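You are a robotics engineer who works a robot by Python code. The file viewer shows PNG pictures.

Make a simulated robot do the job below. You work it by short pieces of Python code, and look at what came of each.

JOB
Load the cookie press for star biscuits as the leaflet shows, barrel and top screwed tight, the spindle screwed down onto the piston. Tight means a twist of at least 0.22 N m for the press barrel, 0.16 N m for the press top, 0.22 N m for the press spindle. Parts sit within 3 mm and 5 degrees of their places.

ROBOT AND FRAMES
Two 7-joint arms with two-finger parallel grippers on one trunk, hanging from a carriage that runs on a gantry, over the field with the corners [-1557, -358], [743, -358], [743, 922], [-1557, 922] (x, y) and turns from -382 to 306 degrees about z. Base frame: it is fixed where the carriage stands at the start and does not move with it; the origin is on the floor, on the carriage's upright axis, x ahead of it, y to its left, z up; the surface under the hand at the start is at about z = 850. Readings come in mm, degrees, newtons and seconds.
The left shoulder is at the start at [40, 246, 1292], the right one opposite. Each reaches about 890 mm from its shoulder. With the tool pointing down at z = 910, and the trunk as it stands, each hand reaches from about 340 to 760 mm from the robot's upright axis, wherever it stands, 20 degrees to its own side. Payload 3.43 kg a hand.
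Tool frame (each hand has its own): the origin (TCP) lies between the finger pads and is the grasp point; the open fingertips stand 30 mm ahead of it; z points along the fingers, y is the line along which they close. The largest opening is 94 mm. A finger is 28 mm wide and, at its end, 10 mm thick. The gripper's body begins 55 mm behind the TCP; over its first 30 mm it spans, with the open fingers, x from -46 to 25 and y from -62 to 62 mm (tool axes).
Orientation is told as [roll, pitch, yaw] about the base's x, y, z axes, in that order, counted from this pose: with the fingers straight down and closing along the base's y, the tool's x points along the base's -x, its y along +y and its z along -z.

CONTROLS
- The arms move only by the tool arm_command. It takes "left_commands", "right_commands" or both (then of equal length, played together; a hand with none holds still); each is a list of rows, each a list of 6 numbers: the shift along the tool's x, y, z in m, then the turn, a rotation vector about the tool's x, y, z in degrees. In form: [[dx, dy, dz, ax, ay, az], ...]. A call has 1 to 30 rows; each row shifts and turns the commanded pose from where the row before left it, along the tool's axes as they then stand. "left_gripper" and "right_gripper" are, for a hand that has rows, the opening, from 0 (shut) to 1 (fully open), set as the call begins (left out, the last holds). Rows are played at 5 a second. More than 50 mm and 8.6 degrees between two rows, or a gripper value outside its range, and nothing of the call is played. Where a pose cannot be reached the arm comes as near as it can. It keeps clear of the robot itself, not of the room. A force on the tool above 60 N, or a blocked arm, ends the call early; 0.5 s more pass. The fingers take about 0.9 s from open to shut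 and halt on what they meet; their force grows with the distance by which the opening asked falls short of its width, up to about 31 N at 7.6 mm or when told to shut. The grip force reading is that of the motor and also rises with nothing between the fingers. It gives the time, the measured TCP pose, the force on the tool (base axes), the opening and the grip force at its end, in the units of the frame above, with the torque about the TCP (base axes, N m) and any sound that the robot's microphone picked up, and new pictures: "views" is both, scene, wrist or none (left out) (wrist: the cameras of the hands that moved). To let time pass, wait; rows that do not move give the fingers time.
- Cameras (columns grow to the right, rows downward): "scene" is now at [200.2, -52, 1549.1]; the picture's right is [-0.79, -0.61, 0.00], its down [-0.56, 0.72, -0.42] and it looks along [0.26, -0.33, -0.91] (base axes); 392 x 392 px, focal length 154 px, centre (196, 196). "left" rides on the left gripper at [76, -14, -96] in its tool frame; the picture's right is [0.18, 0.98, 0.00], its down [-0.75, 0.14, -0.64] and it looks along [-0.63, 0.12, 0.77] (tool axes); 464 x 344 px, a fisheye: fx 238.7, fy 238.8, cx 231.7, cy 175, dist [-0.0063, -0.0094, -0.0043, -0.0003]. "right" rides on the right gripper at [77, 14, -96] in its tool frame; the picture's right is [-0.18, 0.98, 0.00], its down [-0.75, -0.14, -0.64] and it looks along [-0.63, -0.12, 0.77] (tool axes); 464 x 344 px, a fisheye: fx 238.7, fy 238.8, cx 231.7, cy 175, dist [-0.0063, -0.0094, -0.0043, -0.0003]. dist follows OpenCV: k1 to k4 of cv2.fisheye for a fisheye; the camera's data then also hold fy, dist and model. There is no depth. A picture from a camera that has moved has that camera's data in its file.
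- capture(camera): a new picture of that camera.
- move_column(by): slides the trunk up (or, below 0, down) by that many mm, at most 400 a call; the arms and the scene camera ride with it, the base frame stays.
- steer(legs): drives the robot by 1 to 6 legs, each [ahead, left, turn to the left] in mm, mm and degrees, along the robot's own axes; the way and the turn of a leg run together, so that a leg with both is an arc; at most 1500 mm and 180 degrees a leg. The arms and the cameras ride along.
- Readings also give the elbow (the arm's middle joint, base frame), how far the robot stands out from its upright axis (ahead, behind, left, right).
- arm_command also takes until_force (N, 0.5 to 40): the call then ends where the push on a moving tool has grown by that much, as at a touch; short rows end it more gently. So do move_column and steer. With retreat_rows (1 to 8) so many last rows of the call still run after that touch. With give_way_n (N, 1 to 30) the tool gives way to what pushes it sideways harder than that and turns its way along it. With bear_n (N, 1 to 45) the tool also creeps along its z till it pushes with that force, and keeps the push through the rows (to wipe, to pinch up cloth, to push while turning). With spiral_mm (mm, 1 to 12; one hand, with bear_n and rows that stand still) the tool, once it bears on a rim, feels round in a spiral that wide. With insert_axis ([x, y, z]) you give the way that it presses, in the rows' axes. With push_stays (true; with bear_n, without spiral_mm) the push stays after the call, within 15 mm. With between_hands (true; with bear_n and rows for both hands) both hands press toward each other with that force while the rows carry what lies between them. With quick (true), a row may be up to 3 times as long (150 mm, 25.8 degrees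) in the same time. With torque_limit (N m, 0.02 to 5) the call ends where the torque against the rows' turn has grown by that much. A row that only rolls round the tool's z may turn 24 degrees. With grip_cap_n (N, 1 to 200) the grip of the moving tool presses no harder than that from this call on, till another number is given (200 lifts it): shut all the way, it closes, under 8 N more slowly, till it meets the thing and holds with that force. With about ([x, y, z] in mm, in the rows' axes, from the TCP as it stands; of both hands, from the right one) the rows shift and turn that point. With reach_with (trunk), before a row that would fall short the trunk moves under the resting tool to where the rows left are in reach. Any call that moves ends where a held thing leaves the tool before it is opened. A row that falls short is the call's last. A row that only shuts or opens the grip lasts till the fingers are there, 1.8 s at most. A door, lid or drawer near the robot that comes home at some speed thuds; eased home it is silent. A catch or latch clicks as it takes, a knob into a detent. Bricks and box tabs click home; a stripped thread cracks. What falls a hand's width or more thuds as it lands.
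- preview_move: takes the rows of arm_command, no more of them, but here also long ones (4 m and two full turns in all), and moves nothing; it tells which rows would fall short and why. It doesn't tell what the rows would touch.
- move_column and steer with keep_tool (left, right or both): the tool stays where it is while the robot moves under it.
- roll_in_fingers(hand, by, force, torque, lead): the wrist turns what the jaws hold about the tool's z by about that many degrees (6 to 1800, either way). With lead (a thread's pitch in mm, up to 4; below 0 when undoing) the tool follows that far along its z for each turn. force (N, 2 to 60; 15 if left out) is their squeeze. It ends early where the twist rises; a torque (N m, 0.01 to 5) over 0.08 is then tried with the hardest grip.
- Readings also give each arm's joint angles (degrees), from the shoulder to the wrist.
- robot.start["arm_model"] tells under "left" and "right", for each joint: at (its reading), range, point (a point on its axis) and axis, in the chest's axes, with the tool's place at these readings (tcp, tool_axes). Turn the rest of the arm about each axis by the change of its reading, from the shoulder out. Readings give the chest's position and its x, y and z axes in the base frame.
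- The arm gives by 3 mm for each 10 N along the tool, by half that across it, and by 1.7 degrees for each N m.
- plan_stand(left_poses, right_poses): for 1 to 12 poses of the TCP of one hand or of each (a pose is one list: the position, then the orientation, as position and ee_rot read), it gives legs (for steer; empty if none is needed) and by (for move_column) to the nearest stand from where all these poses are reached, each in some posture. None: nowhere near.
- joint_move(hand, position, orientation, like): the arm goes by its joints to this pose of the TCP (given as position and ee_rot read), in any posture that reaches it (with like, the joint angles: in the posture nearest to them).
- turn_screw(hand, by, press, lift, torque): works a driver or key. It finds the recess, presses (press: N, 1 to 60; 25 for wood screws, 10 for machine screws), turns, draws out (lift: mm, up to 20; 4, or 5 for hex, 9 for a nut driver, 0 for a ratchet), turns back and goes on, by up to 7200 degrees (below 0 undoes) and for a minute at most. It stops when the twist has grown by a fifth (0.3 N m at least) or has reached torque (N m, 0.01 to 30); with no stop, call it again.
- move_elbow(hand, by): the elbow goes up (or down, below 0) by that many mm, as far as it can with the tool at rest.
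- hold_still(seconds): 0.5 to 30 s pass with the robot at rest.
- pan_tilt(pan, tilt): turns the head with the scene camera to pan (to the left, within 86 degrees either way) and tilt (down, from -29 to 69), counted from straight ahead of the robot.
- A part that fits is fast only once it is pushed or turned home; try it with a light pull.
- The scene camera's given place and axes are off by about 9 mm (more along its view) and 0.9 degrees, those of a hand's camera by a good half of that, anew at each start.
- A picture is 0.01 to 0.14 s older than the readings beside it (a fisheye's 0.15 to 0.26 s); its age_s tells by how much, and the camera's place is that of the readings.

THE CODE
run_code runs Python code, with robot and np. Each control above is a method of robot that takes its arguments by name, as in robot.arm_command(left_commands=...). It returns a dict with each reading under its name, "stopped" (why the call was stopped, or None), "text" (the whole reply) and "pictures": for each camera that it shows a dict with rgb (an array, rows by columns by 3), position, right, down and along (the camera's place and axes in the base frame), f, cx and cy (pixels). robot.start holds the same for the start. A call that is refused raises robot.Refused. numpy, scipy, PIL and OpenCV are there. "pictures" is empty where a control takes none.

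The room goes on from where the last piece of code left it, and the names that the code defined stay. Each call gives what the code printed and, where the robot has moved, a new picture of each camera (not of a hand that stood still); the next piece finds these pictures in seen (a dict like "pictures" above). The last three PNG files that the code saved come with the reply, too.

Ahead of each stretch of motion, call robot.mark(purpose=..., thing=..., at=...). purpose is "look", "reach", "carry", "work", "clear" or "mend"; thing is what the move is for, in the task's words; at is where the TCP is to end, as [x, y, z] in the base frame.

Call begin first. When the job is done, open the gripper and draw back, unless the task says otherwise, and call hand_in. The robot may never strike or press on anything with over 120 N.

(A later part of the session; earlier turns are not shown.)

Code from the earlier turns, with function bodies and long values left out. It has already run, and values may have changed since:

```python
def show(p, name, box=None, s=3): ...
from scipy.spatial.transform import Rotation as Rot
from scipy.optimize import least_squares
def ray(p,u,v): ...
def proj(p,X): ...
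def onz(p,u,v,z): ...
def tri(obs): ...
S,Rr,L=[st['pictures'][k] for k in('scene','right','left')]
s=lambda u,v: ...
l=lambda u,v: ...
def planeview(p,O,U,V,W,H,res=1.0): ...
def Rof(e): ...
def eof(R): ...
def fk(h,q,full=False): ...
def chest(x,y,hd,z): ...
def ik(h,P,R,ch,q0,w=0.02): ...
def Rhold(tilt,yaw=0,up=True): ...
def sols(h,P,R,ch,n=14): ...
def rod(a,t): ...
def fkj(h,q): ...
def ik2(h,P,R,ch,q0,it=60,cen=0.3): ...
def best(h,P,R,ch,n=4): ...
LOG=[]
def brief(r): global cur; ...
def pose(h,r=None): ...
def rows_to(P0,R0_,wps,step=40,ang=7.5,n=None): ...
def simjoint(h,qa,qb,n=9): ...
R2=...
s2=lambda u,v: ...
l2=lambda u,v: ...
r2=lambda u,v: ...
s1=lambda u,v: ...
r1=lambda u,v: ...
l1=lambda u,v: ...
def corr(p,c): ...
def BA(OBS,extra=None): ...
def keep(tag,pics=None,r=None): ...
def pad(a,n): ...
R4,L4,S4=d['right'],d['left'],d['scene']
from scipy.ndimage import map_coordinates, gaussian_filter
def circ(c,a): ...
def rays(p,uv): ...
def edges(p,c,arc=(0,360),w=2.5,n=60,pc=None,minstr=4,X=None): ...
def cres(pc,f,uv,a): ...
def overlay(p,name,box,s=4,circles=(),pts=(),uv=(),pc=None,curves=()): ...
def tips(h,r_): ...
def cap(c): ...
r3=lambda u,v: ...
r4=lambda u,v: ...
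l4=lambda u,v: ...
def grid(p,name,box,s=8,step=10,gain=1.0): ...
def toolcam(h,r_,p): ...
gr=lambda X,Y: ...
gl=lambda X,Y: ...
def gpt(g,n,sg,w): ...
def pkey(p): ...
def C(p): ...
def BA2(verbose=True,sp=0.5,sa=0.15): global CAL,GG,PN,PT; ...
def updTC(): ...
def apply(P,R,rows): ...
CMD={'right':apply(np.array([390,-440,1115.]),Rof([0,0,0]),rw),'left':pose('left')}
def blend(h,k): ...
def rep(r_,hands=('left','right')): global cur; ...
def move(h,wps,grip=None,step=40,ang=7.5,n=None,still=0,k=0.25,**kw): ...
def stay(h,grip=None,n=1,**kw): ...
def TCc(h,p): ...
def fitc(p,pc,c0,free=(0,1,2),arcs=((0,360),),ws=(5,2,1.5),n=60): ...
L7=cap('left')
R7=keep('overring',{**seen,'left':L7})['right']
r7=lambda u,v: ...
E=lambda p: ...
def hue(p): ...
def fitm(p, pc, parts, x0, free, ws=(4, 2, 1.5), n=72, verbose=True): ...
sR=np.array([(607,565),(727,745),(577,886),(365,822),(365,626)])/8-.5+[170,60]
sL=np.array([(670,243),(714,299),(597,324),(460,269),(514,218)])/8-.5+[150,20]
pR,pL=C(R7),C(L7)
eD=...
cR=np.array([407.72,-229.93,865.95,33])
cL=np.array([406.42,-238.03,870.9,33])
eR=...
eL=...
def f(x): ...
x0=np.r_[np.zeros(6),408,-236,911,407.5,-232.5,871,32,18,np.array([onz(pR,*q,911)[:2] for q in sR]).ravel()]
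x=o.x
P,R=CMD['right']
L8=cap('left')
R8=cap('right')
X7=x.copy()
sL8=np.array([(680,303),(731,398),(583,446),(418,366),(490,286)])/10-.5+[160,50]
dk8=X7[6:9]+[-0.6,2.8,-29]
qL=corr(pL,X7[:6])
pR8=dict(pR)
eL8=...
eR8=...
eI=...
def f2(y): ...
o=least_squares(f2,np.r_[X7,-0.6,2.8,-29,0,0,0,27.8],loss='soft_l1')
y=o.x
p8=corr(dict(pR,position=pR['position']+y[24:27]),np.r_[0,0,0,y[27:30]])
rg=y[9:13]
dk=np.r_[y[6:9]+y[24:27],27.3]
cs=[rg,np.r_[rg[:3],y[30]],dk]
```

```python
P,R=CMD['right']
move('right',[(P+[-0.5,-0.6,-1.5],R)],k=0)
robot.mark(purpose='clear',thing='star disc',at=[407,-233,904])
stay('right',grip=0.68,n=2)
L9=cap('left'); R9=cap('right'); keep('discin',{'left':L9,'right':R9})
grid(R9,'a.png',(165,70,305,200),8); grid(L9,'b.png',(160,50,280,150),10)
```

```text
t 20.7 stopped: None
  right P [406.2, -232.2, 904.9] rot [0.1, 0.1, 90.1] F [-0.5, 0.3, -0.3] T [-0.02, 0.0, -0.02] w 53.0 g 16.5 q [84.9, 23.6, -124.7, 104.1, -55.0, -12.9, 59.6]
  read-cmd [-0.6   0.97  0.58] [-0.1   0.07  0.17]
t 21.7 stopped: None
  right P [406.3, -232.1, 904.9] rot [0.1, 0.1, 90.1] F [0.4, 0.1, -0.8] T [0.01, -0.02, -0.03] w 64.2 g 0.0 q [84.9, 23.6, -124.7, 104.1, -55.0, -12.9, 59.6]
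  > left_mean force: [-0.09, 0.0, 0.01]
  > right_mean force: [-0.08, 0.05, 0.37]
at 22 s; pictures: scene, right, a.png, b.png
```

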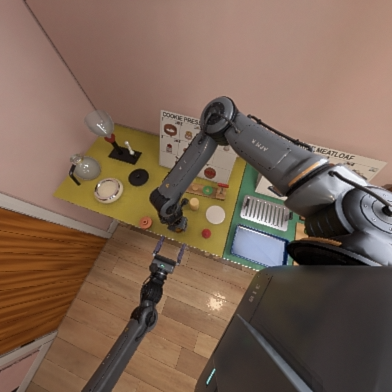

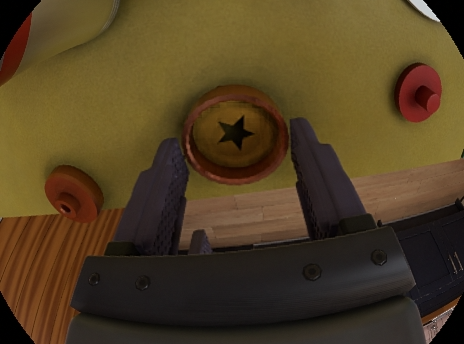

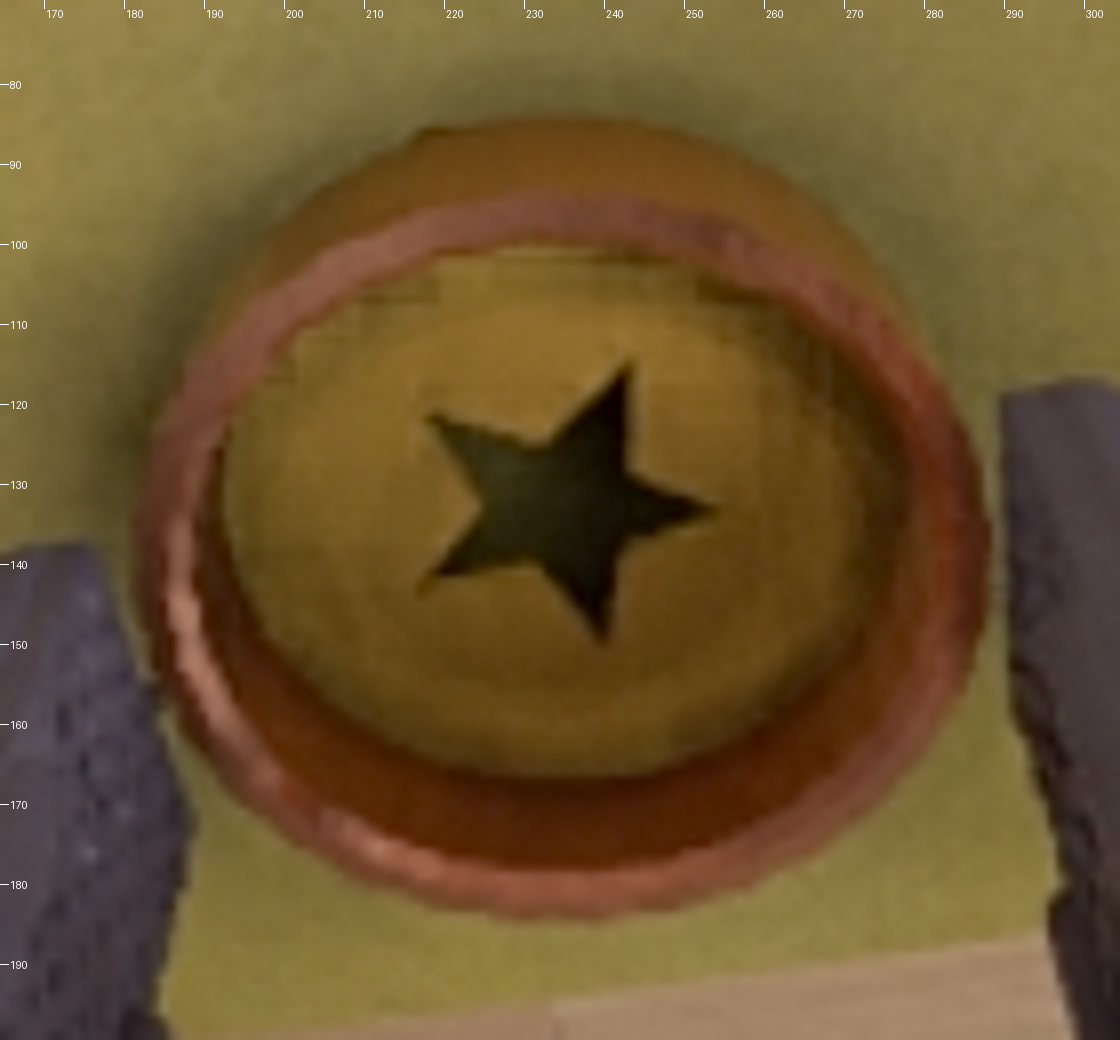

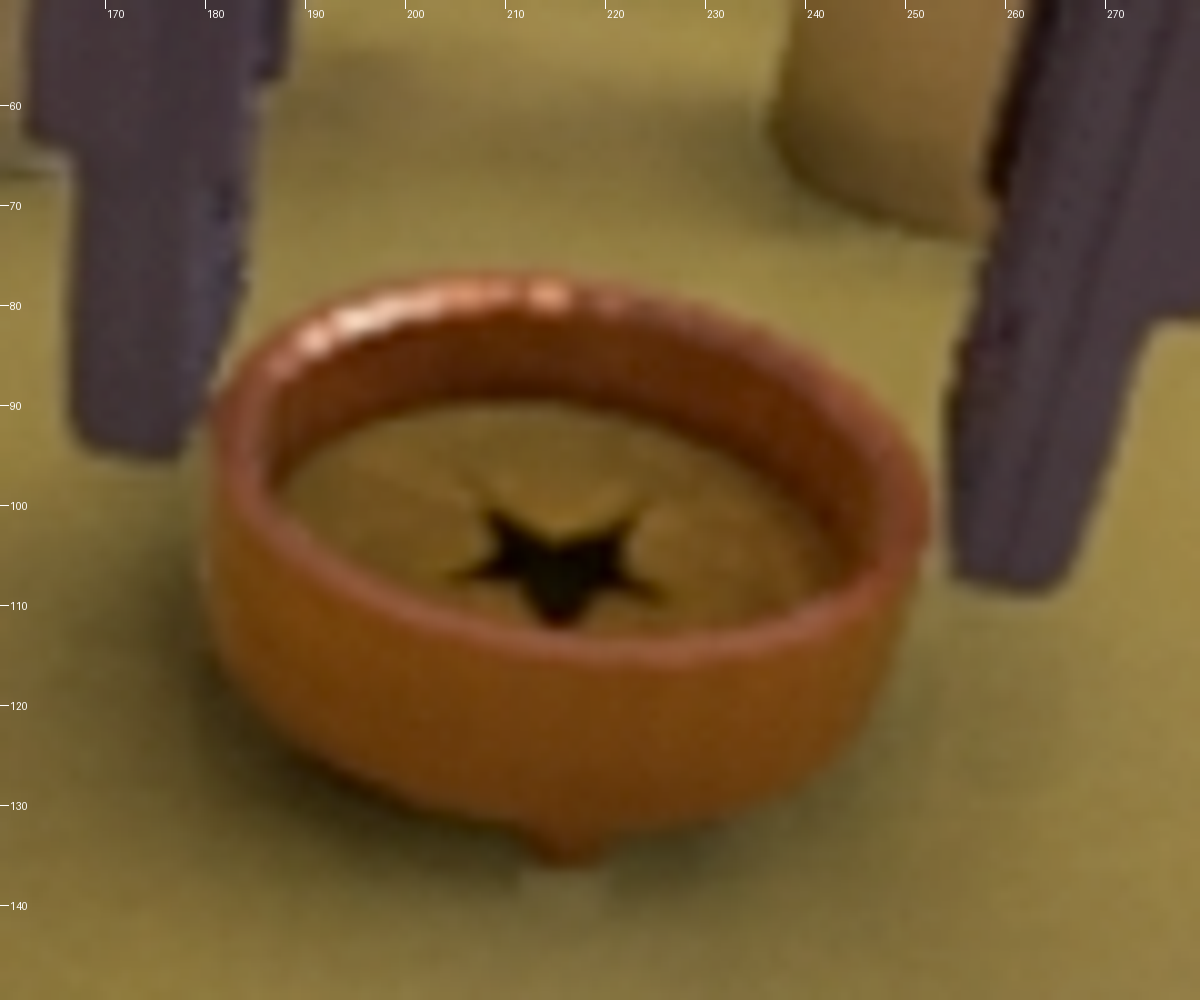

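```python
QL=corr(pL,y[:6]); p9=dict(p8,position=p8['position']+[-0.5,-0.6,-1.5])
sR9=np.array([(634,358),(724,511),(605,648),(415,597),(424,412)])/8-.5+[165,70]
sL9=np.array([(655,484),(672,603),(557,640),(437,578),(470,485)])/10-.5+[160,50]
for a_,b_ in zip(sR9,sL9): print(tri([(p9,*a_),(QL,*b_)]))
rgR,_=fitm(R9,p9,[(hue(R9),0,0,(-20,200)),(hue(R9),-17.6,0,(235,320))],[407.3,-232.9,872.1,32],(0,1,2),ws=(2,1.5))
P,R=pose('right'); print('ring in tool frame',np.c_[TCc('right',R9)['right'],TCc('right',R9)['down'],TCc('right',R9)['along']]@np.array([p9['right'],p9['down'],p9['along']])@(rgR[:3]-p9['position'])+TCc('right',R9)['position'])
bb,u1=fitm(L4,QL,[(L4,0,0,(40,150))],[482.3,-346.7,847,27.5],(2,),ws=(3,2))
db,u2=fitm(L4,QL,[(L4,0,0,(20,140))],[366.9,-361.6,847,22.5],(2,),ws=(3,2))
for z in (845,848):
    print(z,[onz(QL,*q,z)[:2] for q in ((0,141.5),(88,151.3),(150,160.5),(290,180.5))],[onz(p9,*q,z)[:2] for q in ((190,195),(285,186.5),(30,215))],'foot',onz(QL,216,135.6,z))
bt,u3=fitm(R4,C(R4),[(R4,0,0,(-100,100))],[482.3,-346.7,958.5,27.5],(0,1,2),ws=(2,1.5))
overlay(L4,'a.png',(120,0,300,150),7,[bb,db],uv=np.r_[u1,u2],pc=QL); overlay(R4,'b.png',(340,90,464,240),8,[bt,bt-[0,0,0,3.5],bb],uv=u3)
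```

```text
(array([ 399.2, -246.3,  860.8]), [[0.3, -0.0], [-0.1, -0.0]])
(array([ 395.3, -230.3,  858.4]), [[-1.3, 0.1], [0.9, 0.1]])
(array([ 406.1, -219.7,  860. ]), [[0.1, -0.0], [-0.1, -0.0]])
(array([ 419.2, -227.5,  859.5]), [[2.4, -0.5], [-1.7, -0.6]])
(array([ 416.5, -243.9,  858.9]), [[-0.1, 0.0], [0.1, 0.0]])
  fit [ 407.29 -233.64  873.65   32.  ] n 61 med 0.13
ring in tool frame [ 0.39 -0.05 30.7 ]
  fit [ 482.3  -346.7   848.78   27.5 ] n 21 med 0.87
  fit [ 366.9  -361.6   848.33   22.5 ] n 24 med 0.25
845 [array([ 630.22, -166.23]), array([ 507.33, -169.15]), array([ 451.09, -168.65]), array([ 338.53, -168.88])] [array([ 458.96, -171.44]), array([ 375.64, -165.95]), array([ 709.18, -168.31])] foot [ 402.26 -207.75  845.  ]
848 [array([ 625.45, -163.75]), array([ 505.2 , -166.61]), array([ 450.16, -166.12]), array([ 340.01, -166.34])] [array([ 457.66, -174.24]), array([ 376.02, -168.86]), array([ 702.81, -171.17])] foot [ 402.38 -204.38  848.  ]
  fit [ 486.62 -342.9   957.21   27.5 ] n 37 med 0.43
at 22 s; pictures: a.png, b.png
```

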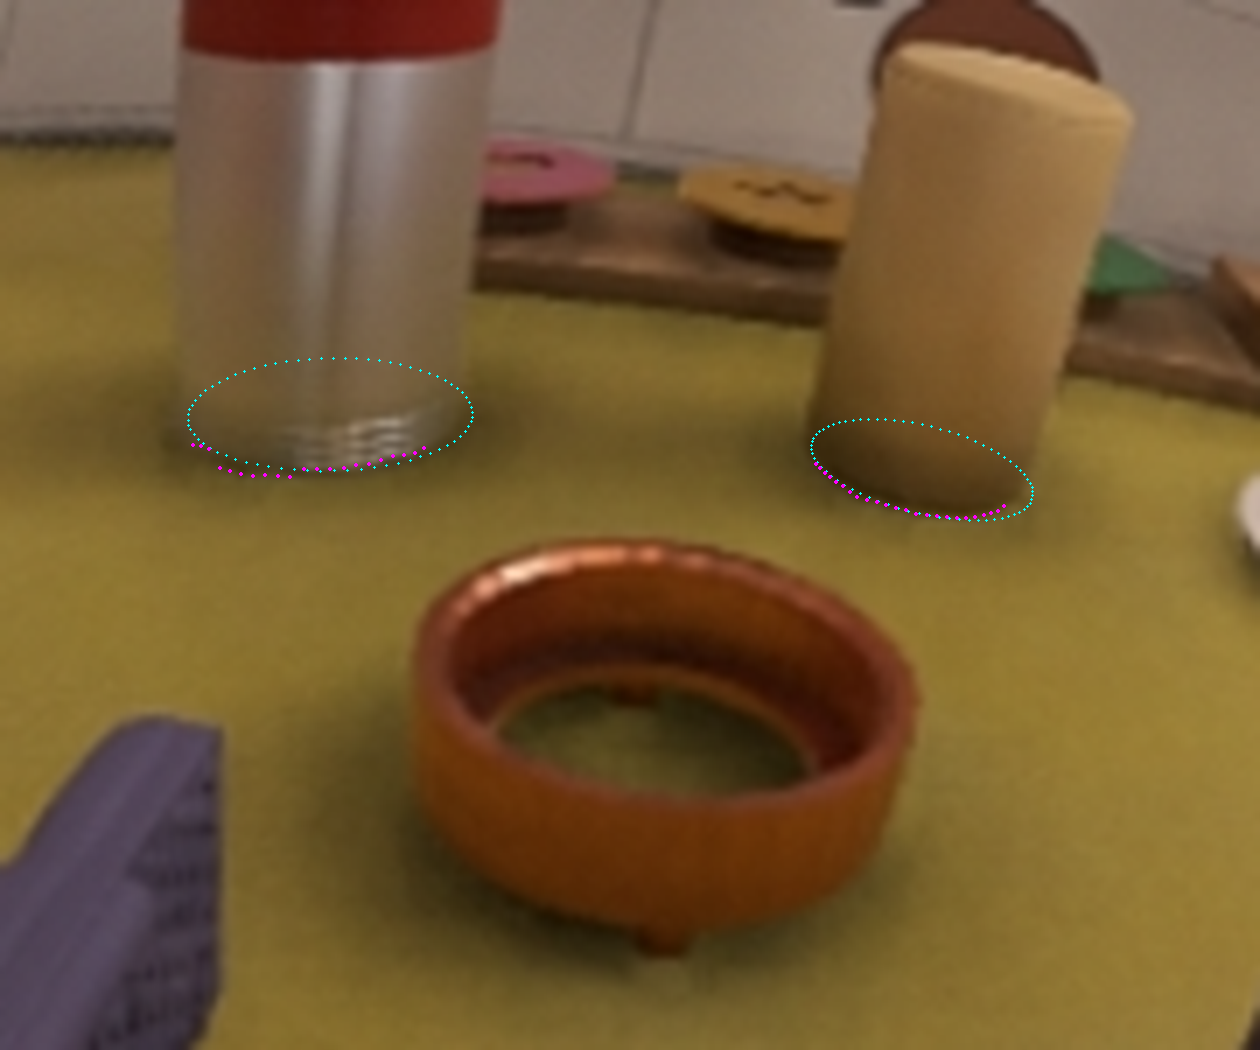

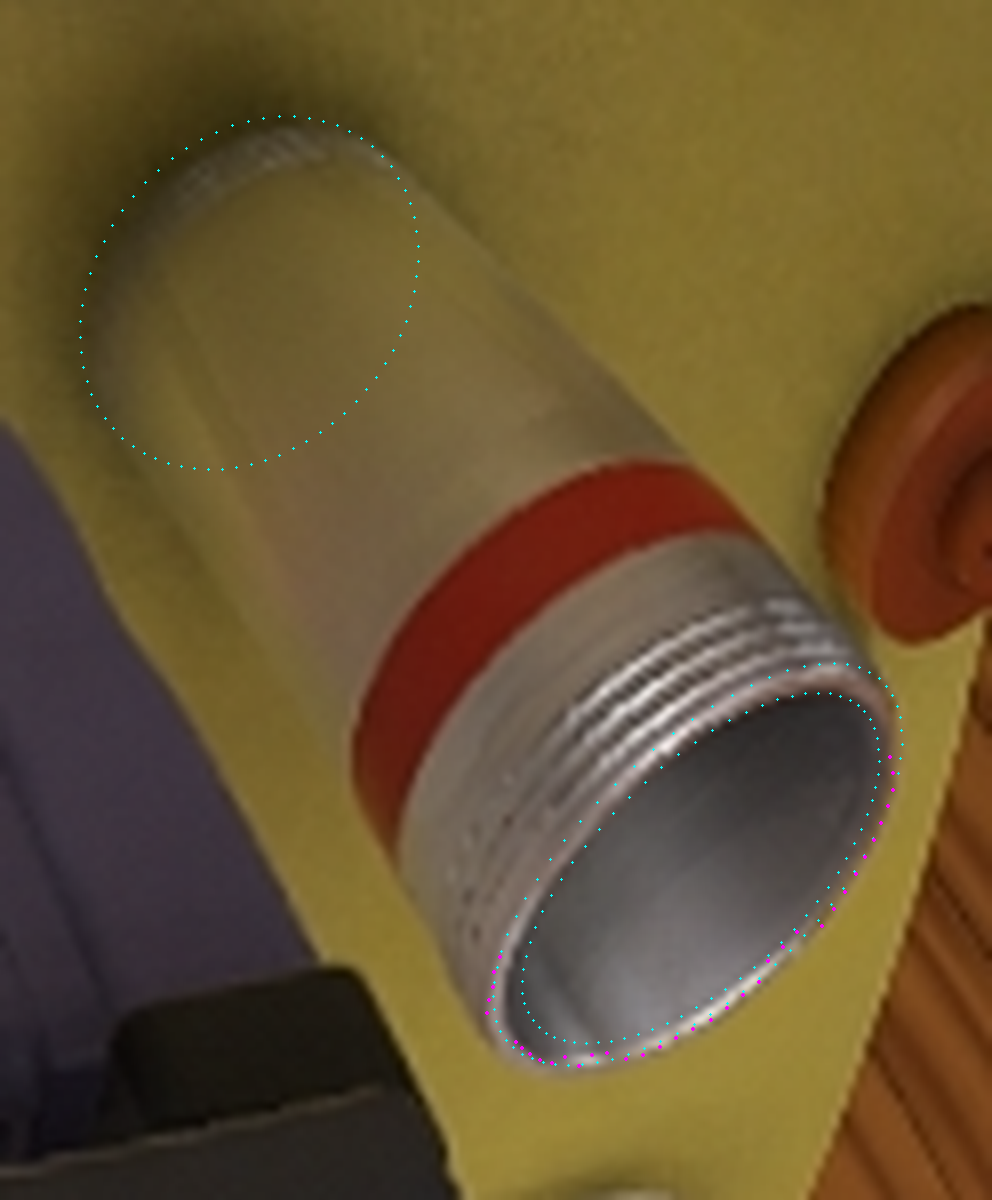

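```python
def move2(lw_,rw_,lg=None,rg=None,k=0.25,**kw):
    n=max(len(lw_),len(rw_)); lw_=pad(lw_,n); rw_=pad(rw_,n); a={}
    if lg is not None: a['left_gripper']=lg
    if rg is not None: a['right_gripper']=rg
    r_=rep(robot.arm_command(left_commands=lw_,right_commands=rw_,**a,**kw))
    for h,rows in(('left',lw_),('right',rw_)):
        CMD[h]=apply(*CMD[h],rows); print('  ',h,'read-cmd',pose(h)[0]-CMD[h][0],np.degrees(Rot.from_matrix(pose(h)[1]@CMD[h][1].T).as_rotvec()))
        blend(h,1 if r_['stopped'] else k)
    return r_
ls=[r_ for r_ in LOG if r_['time_s']>11.5]
CMD['left']=(np.mean([r_['left_position'] for r_ in ls],0),Rot.from_matrix([Rof(r_['left_ee_rot']) for r_ in ls]).mean().as_matrix()); print(CMD['left'][0],eof(CMD['left'][1]))
P,R=CMD['right']
rw=rows_to(P,R,[(P+[0,0,30],R),([420,-255,1000],Rof([0,0,108])),([455,-310,1025],Rof([0,0,135])),([482.5,-346.7,1010],Rof([0,0,150]))],n=[1,3,4,3])
lw=[[0.]*6]*3+rows_to(*CMD['left'],[([406.7,-175,878],Rhold(10)),([406.7,-217,871.5],Rhold(10))],n=[4,4])
print(len(rw),len(lw),robot.preview_move(left_commands=pad(lw,len(rw)),right_commands=pad(rw,len(lw)))['text'])
robot.mark(purpose='reach',thing='press barrel (right hand) and ring (left hand)',at=[482.5,-346.7,958])
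move2(lw,rw,lg=0.9,rg=0.85)
```

```text
[ 397.51 -133.75  895.77] [-0.8  79.81 89.45]
11 11 every row is in reach
t 24.4 stopped: None
  left P [406.4, -218.4, 869.8] rot [1.8, 80.1, 91.4] F [-0.7, 0.6, 0.0] T [0.0, -0.01, 0.01] w 85.1 g 0.0 q [37.6, 20.7, -105.8, 76.6, 24.3, 14.1, -133.5]
  right P [482.9, -348.1, 1010.9] rot [0.1, -0.3, 149.9] F [0.3, -0.2, 0.8] T [-0.02, -0.02, -0.01] w 80.1 g 0.0 q [101.5, 32.1, -126.8, 97.5, -58.6, 6.0, -14.2]
   left read-cmd [-0.3 -1.4 -1.7] [-0.1   0.31 -0.37]
   right read-cmd [ 0.4 -1.4  0.9] [ 0.06  0.31 -0.1 ]
at 24 s; pictures: scene, right, left
```

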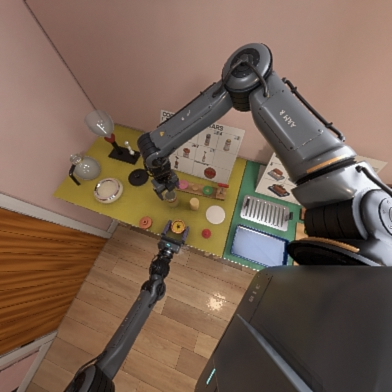

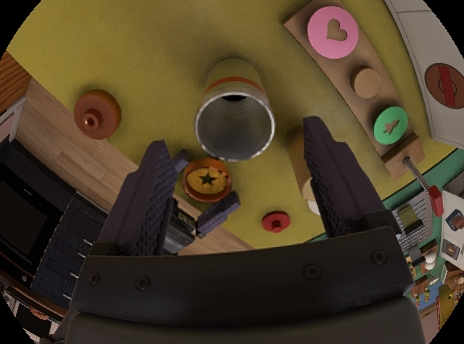

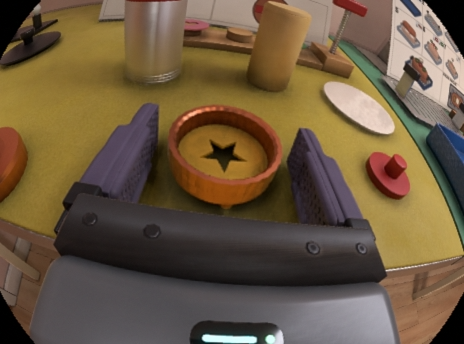

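```python
d=keep('overbarrel'); R10,L10=d['right'],d['left']
def TB(h,p,P=None,R=None):
    # camera placed by the best estimate of the tool's pose
    if P is None: P,R=CMD[h]
    q=TCc(h,p); q['position']=P+R@q['position']
    for k in('right','down','along'): q[k]=R@q[k]
    return q
pc=TB('left',L10)
rgL,u=fitm(L10,pc,[(hue(L10),0,0,(175,365)),(hue(L10),-17.6,0,(25,70)),(hue(L10),-17.6,0,(110,155))],[407,-233,873,32],(0,1,2),ws=(4,2,1.5))
P,R=CMD['left']; print('left P',P,'ring in left tool',R.T@(rgL[:3]-P))
overlay(L10,'a.png',(110,80,340,230),6,[rgL,rgL-[0,0,17.6,0]],uv=u,pc=pc)
pc=TB('right',R10)
bt,u=fitm(R10,pc,[(R10,0,0,(60,240))],[482.3,-346.7,958.5,27.3],(0,1,2),ws=(3,1.5))
print(CMD['right'][0])
overlay(R10,'b.png',(170,50,300,210),8,[bt,bt-[0,0,0,3],bt-[0,0,111,0],[407.2,-233.2,873,32]],uv=u,pc=pc)
```

```text
fit [ 407.26 -231.26  874.79   32.  ] n 56 med 0.22
left P [ 406.62 -217.35  871.07] ring in left tool [ 6.07 -0.66 13.06]
  fit [ 477.91 -343.57  950.95   27.3 ] n 32 med 0.29
[ 482.6  -347.05 1010.23]
at 24 s; pictures: a.png, b.png
```

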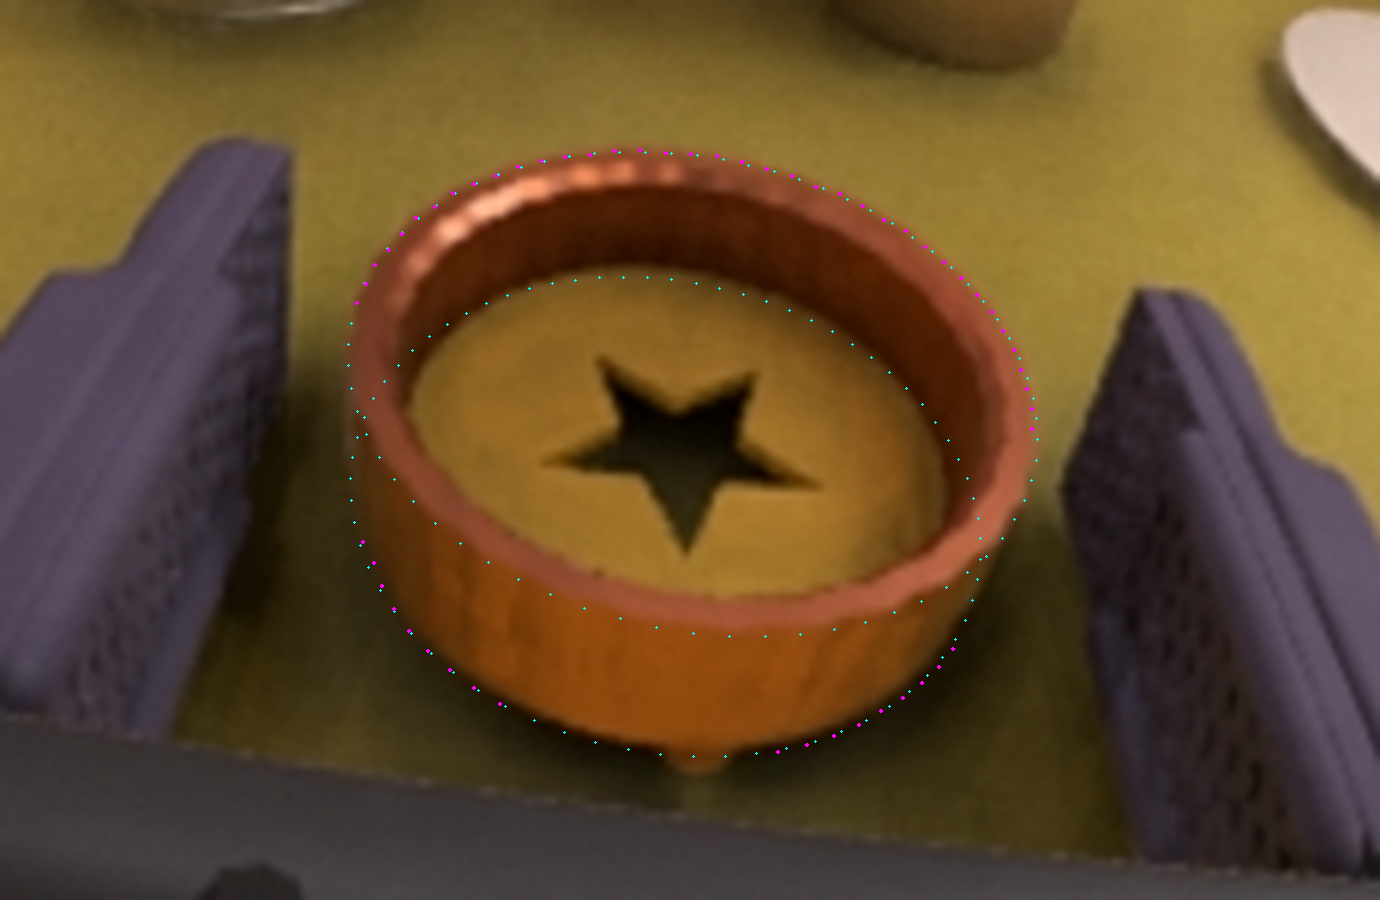

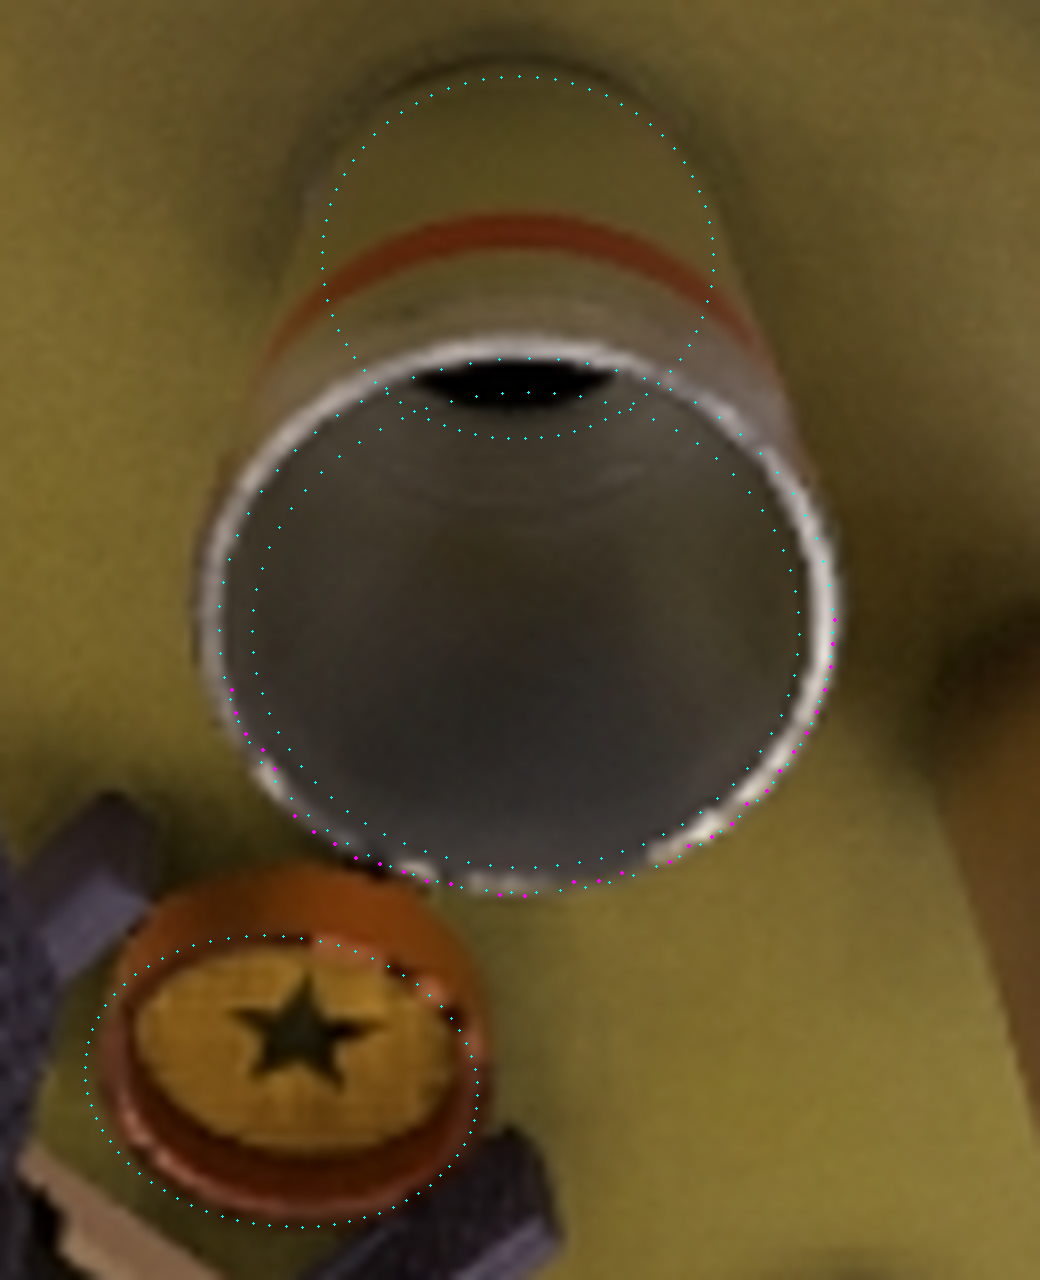

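```python
def ridge(p,pc,c,arcs,w=3,n=60):
    a=np.radians(np.concatenate([np.linspace(a0,a1,max(4,int(n*(a1-a0)/360)),endpoint=False) for a0,a1 in arcs]))
    q=proj(pc,circ(c,a)); t=proj(pc,circ(c,a+1e-3))-q; t/=np.linalg.norm(t,axis=1)[:,None]; nr=np.c_[t[:,1],-t[:,0]]
    ss=np.arange(-w,w+.01,.1); im=gaussian_filter(p['rgb'][...,2].astype(float),0.6)
    G=q[:,None]+ss[None,:,None]*nr[:,None]; pr=map_coordinates(im,[G[...,1],G[...,0]],order=3,mode='nearest'); i=pr.argmax(1)
    ok=(i>0)&(i<len(ss)-1)
    return (q+ss[i][:,None]*nr)[ok],a[ok]
def fitr(p,pc,c0,free,arcs=((0,360),),ws=(4,2)):
    c=np.array(c0,float); free=list(free)
    for w in ws:
        uv,a=ridge(p,pc,c,arcs,w)
        def f(x):
            cc=c.copy(); cc[free]=x; return cres(pc,lambda a:circ(cc,a),uv,a)
        o=least_squares(f,c[free],loss='cauchy',f_scale=0.4); c[free]=o.x
    print('  ridge',c,len(a),np.median(np.abs(o.fun)).round(2)); return c,uv
for z in (956,958.5,961):
    bt,u=fitr(R10,pc,[482.3,-346.7,z,26],(0,1,3))
    bb,u2=fitm(R10,pc,[(R10,0,0,(-70,10))],[bt[0],bt[1],847.5,27.3],(3,),ws=(2,))
bt,u=fitr(R10,pc,[482.3,-346.7,958.5,26],(0,1,3))
for p in (R4,R7,R2,Rr): fitr(p,C(p),[482.3,-346.7,958.5,bt[3]],(0,1),arcs=((0,360),) if p is not R7 else ((40,160),),ws=(2,1.5))
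overlay(R10,'b.png',(170,50,300,210),8,[bt,np.r_[bt[:2],847.5,27.3],np.r_[bt[:2],847.5,24.5]],uv=u,pc=pc)
```

```text
ridge [ 481.33 -345.52  956.     26.38] 58 0.09
  fit [ 481.33 -345.52  847.5    26.84] n 16 med 0.34
  ridge [ 482.4  -346.4   958.5    25.92] 58 0.1
  fit [ 482.4  -346.4   847.5    25.82] n 12 med 0.47
  ridge [ 483.46 -347.28  961.     25.46] 58 0.1
  fit [ 483.46 -347.28  847.5    25.88] n 13 med 0.17
  ridge [ 482.4  -346.4   958.5    25.92] 58 0.1
  ridge [ 484.4  -344.93  958.5    25.92] 55 0.22
  ridge [ 484.72 -346.79  958.5    25.92] 7 0.22
  ridge [ 482.39 -345.71  958.5    25.92] 60 0.19
  ridge [ 483.65 -345.48  958.5    25.92] 60 0.2
at 24 s; pictures: b.png
```

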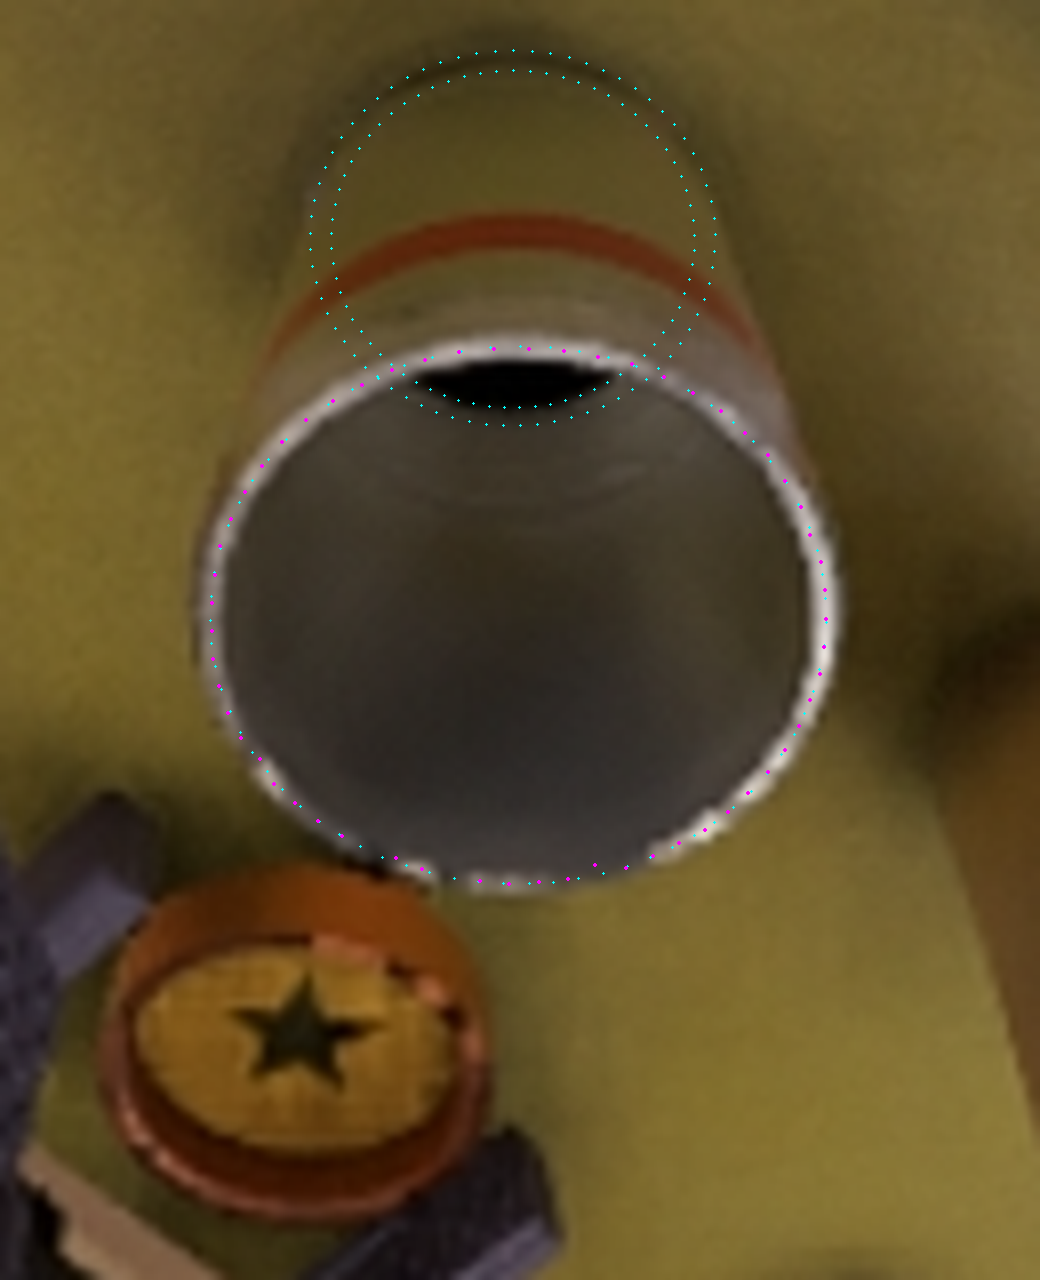

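```python
rw=rows_to(*CMD['right'],[([482.5,-346.4,956],Rof([0,0,150]))],n=[4])
P,R=CMD['left']; lw=rows_to(P,R,[(P+[0.5,0,0],R)])
move2(lw,rw,lg=0.0,rg=0.75)
R11=cap('right'); L11=cap('left'); keep('atbarrel',{'left':L11,'right':R11})
tc=TCc('right',R11)
bt,u=fitr(R11,tc,[0,0,-2.5,25.92],(0,1,2),arcs=((-60,60),(120,240)))
overlay(R11,'a.png',(140,70,340,250),6,[bt],uv=u,pc=tc)
```

```text
t 26.0 stopped: None
  left P [406.1, -217.5, 869.9] rot [1.8, 80.0, 91.3] F [0.1, -0.1, -0.2] T [0.0, -0.01, 0.0] w 63.0 g 30.0 q [38.3, 20.8, -106.6, 77.0, 24.8, 13.7, -133.0]
  right P [482.4, -345.1, 954.0] rot [-0.3, 0.0, 150.0] F [0.0, 0.0, 0.0] T [0.0, 0.0, 0.0] w 70.2 g 0.1 q [93.4, 31.0, -125.5, 92.6, -56.0, 1.5, -17.0]
   left read-cmd [-1.02 -0.15 -1.17] [ 0.02  0.23 -0.38]
   right read-cmd [-0.1  1.3 -2. ] [ 0.26 -0.15 -0.  ]
  ridge [ 1.94  0.64 -7.48 25.92] 32 0.35
at 26 s; pictures: scene, right, left, a.png
```

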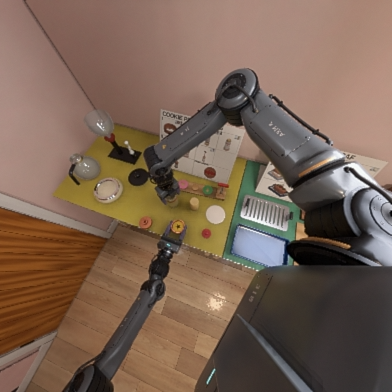

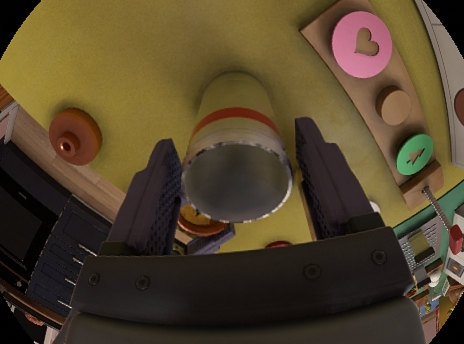

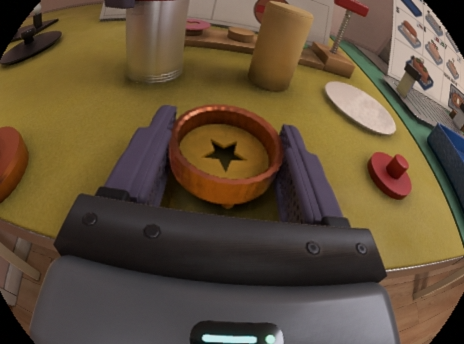

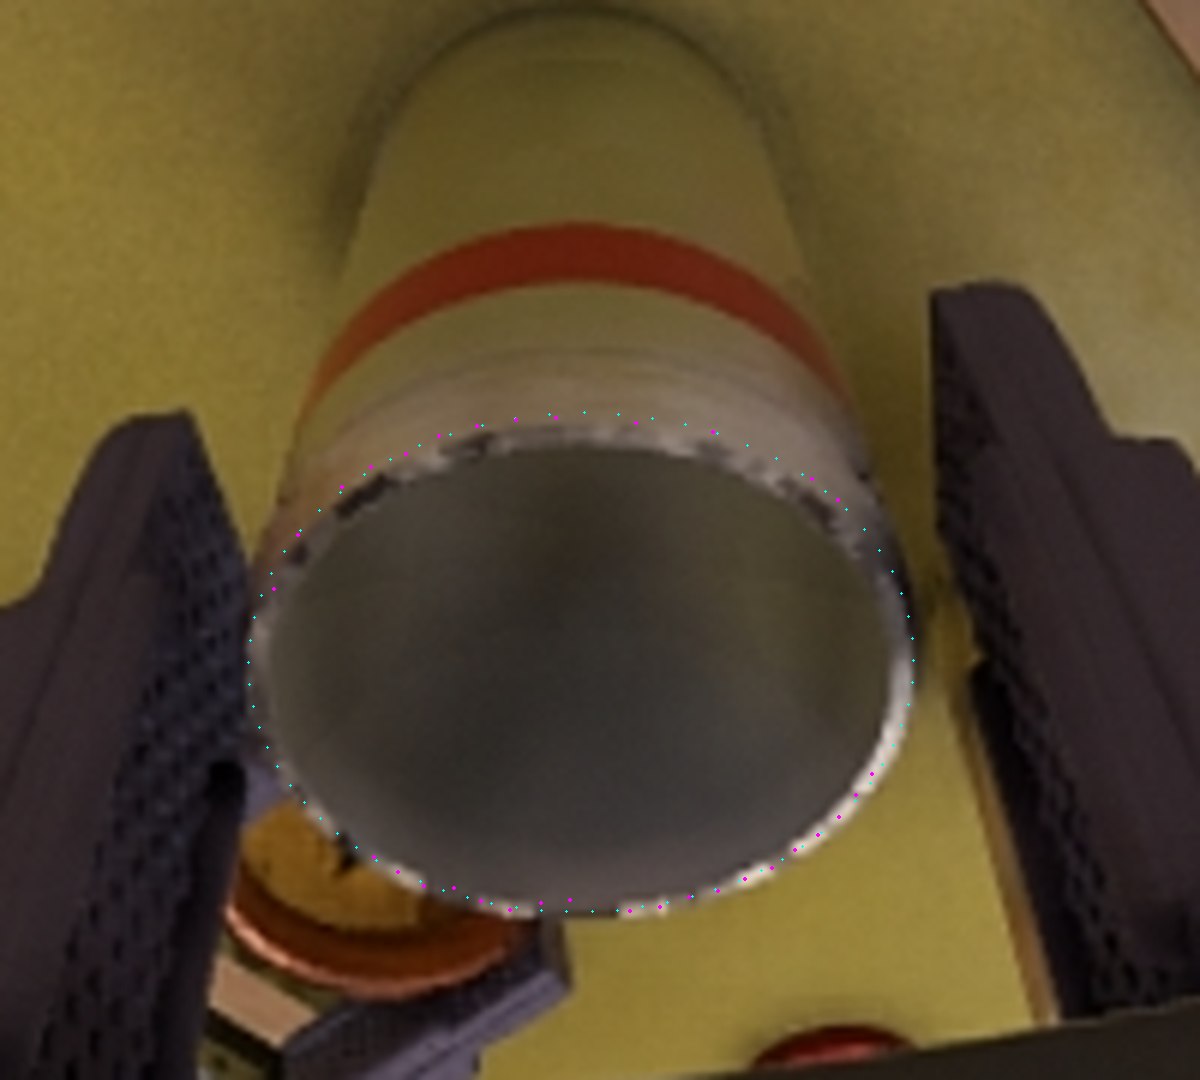

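```python
def fitp(pc,uv,c0,free):
    c=np.array(c0,float); free=list(free); uv=np.array(uv,float)
    def f(x):
        cc=c.copy(); cc[free]=x; aa=np.linspace(0,2*np.pi,360); q=proj(pc,circ(cc,aa))
        a=aa[np.linalg.norm(uv[:,None]-q[None],axis=-1).argmin(1)]
        return cres(pc,lambda a:circ(cc,a),uv,a)
    o=least_squares(f,c[free]); c[free]=o.x; print('  pts',c,np.abs(o.fun).max().round(2)); return c
pts=np.array([(585,437),(585,908),(259,650),(902,680),(365,499),(480,447),(812,503),(850,800),(400,872),(750,875)])/6-.5+[140,70]
bt=fitp(tc,pts,[0,0,-2.5,25.92],(0,1,2))
fitp(tc,np.array([(585,9),(480,27),(690,38)])/6-.5+[140,70],[0,0,bt[2]+111,26.5],(0,1))
pc=TB('left',L11)
rgL,u=fitm(L11,pc,[(hue(L11),0,0,(205,335)),(hue(L11),-17.6,0,(35,70)),(hue(L11),-17.6,0,(110,145))],[407,-231.3,874.8,32],(0,1),ws=(2,1.5))
```

```text
pts [-1.31  0.07 -4.84 25.92] 0.64
  pts [ -0.99   0.83 106.16  26.5 ] 0.69
  fit [ 406.8 -231.5  874.8   32. ] n 39 med 0.25
at 26 s; pictures: none, as the robot has not moved
```

```python
P,R=CMD['right']
move('right',[(P+R@[-1.2,0.3,0],R)])
stay('right',grip=0,grip_cap_n=200,n=2)
p=cap('right'); grid(p,'a.png',(140,70,340,250),6); R12=p
PB=CMD['right'][0].copy(); print(PB)
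```

```text
t 26.6 stopped: None
  right P [480.6, -345.9, 956.7] rot [-0.3, 0.0, 150.0] F [0.1, -0.4, 0.3] T [0.0, 0.03, 0.02] w 70.2 g 0.1 q [93.6, 31.3, -125.5, 93.0, -56.1, 1.4, -17.0]
  read-cmd [-0.69 -0.17  1.2 ] [ 0.19 -0.11 -0.  ]
t 28.0 stopped: None
  right P [480.5, -345.7, 956.6] rot [-0.3, 0.0, 150.0] F [0.7, 0.3, 0.0] T [-0.02, 0.03, 0.01] w 54.1 g 30.7 q [93.5, 31.3, -125.5, 93.0, -56.1, 1.4, -17.0]
  > left_mean force: [0.0, 0.08, -0.06]
  > right_mean force: [-0.03, 0.04, 0.36]
[ 481.11 -345.78  955.8 ]
at 28 s; pictures: scene, right, a.png
```

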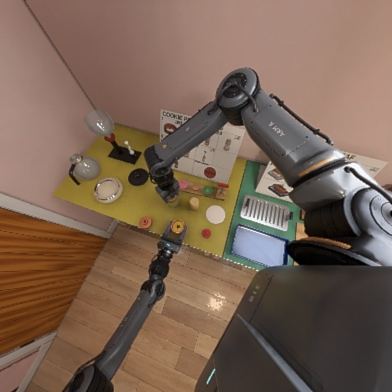

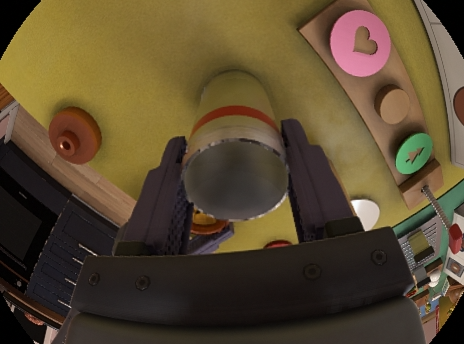

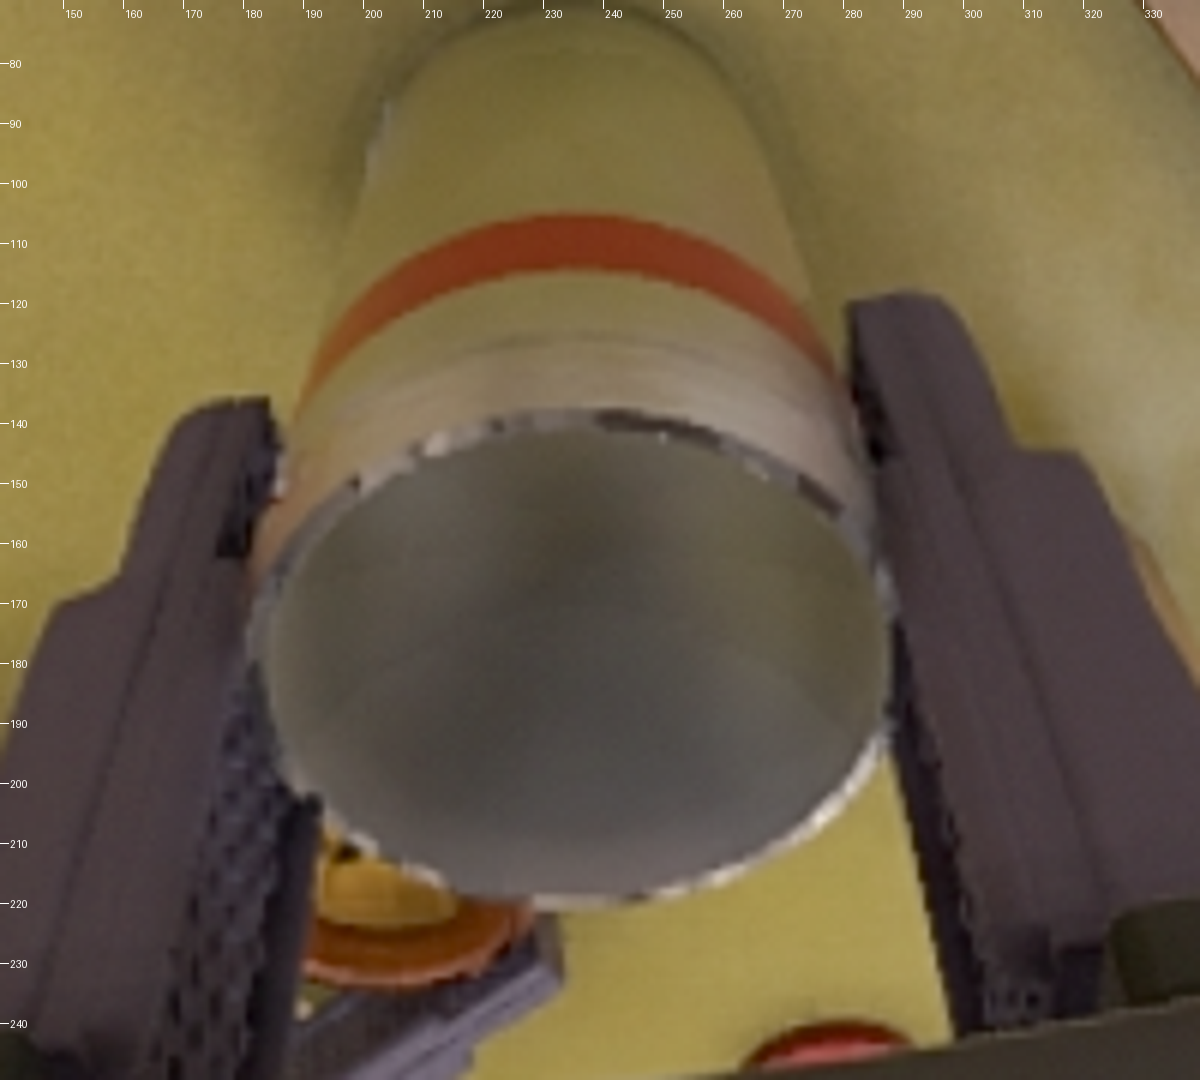

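```python
robot.mark(purpose='carry',thing='press barrel',at=[406.8,-232.7,980])
P,R=CMD['right']
wps=[(P+[0,0,25],R),([468,-325,1006],Rof([0,0,162])),([420,-253,1008],Rof([0,0,185])),([406.8,-232.7,998],Rof([0,0,195])),([406.8,-232.7,987.5],Rof([0,0,195]))]
move('right',wps,n=[1,2,4,2,1])
R13=cap('right'); L13=cap('left'); keep('barrelover',{'left':L13,'right':R13})
grid(R13,'a.png',(165,40,305,230),7); grid(L13,'b.png',(140,0,330,215),6)
```

```text
t 30.4 stopped: None
  right P [404.4, -234.3, 987.0] rot [0.1, -0.1, -164.8] F [-0.1, -0.2, -0.7] T [-0.03, -0.02, -0.01] w 54.1 g 30.4 q [98.6, 25.0, -125.5, 115.2, -57.9, -5.7, -37.3]
  read-cmd [-2.4 -1.6 -0.5] [-0.12  0.07  0.2 ]
at 30 s; pictures: scene, right, a.png, b.png
```

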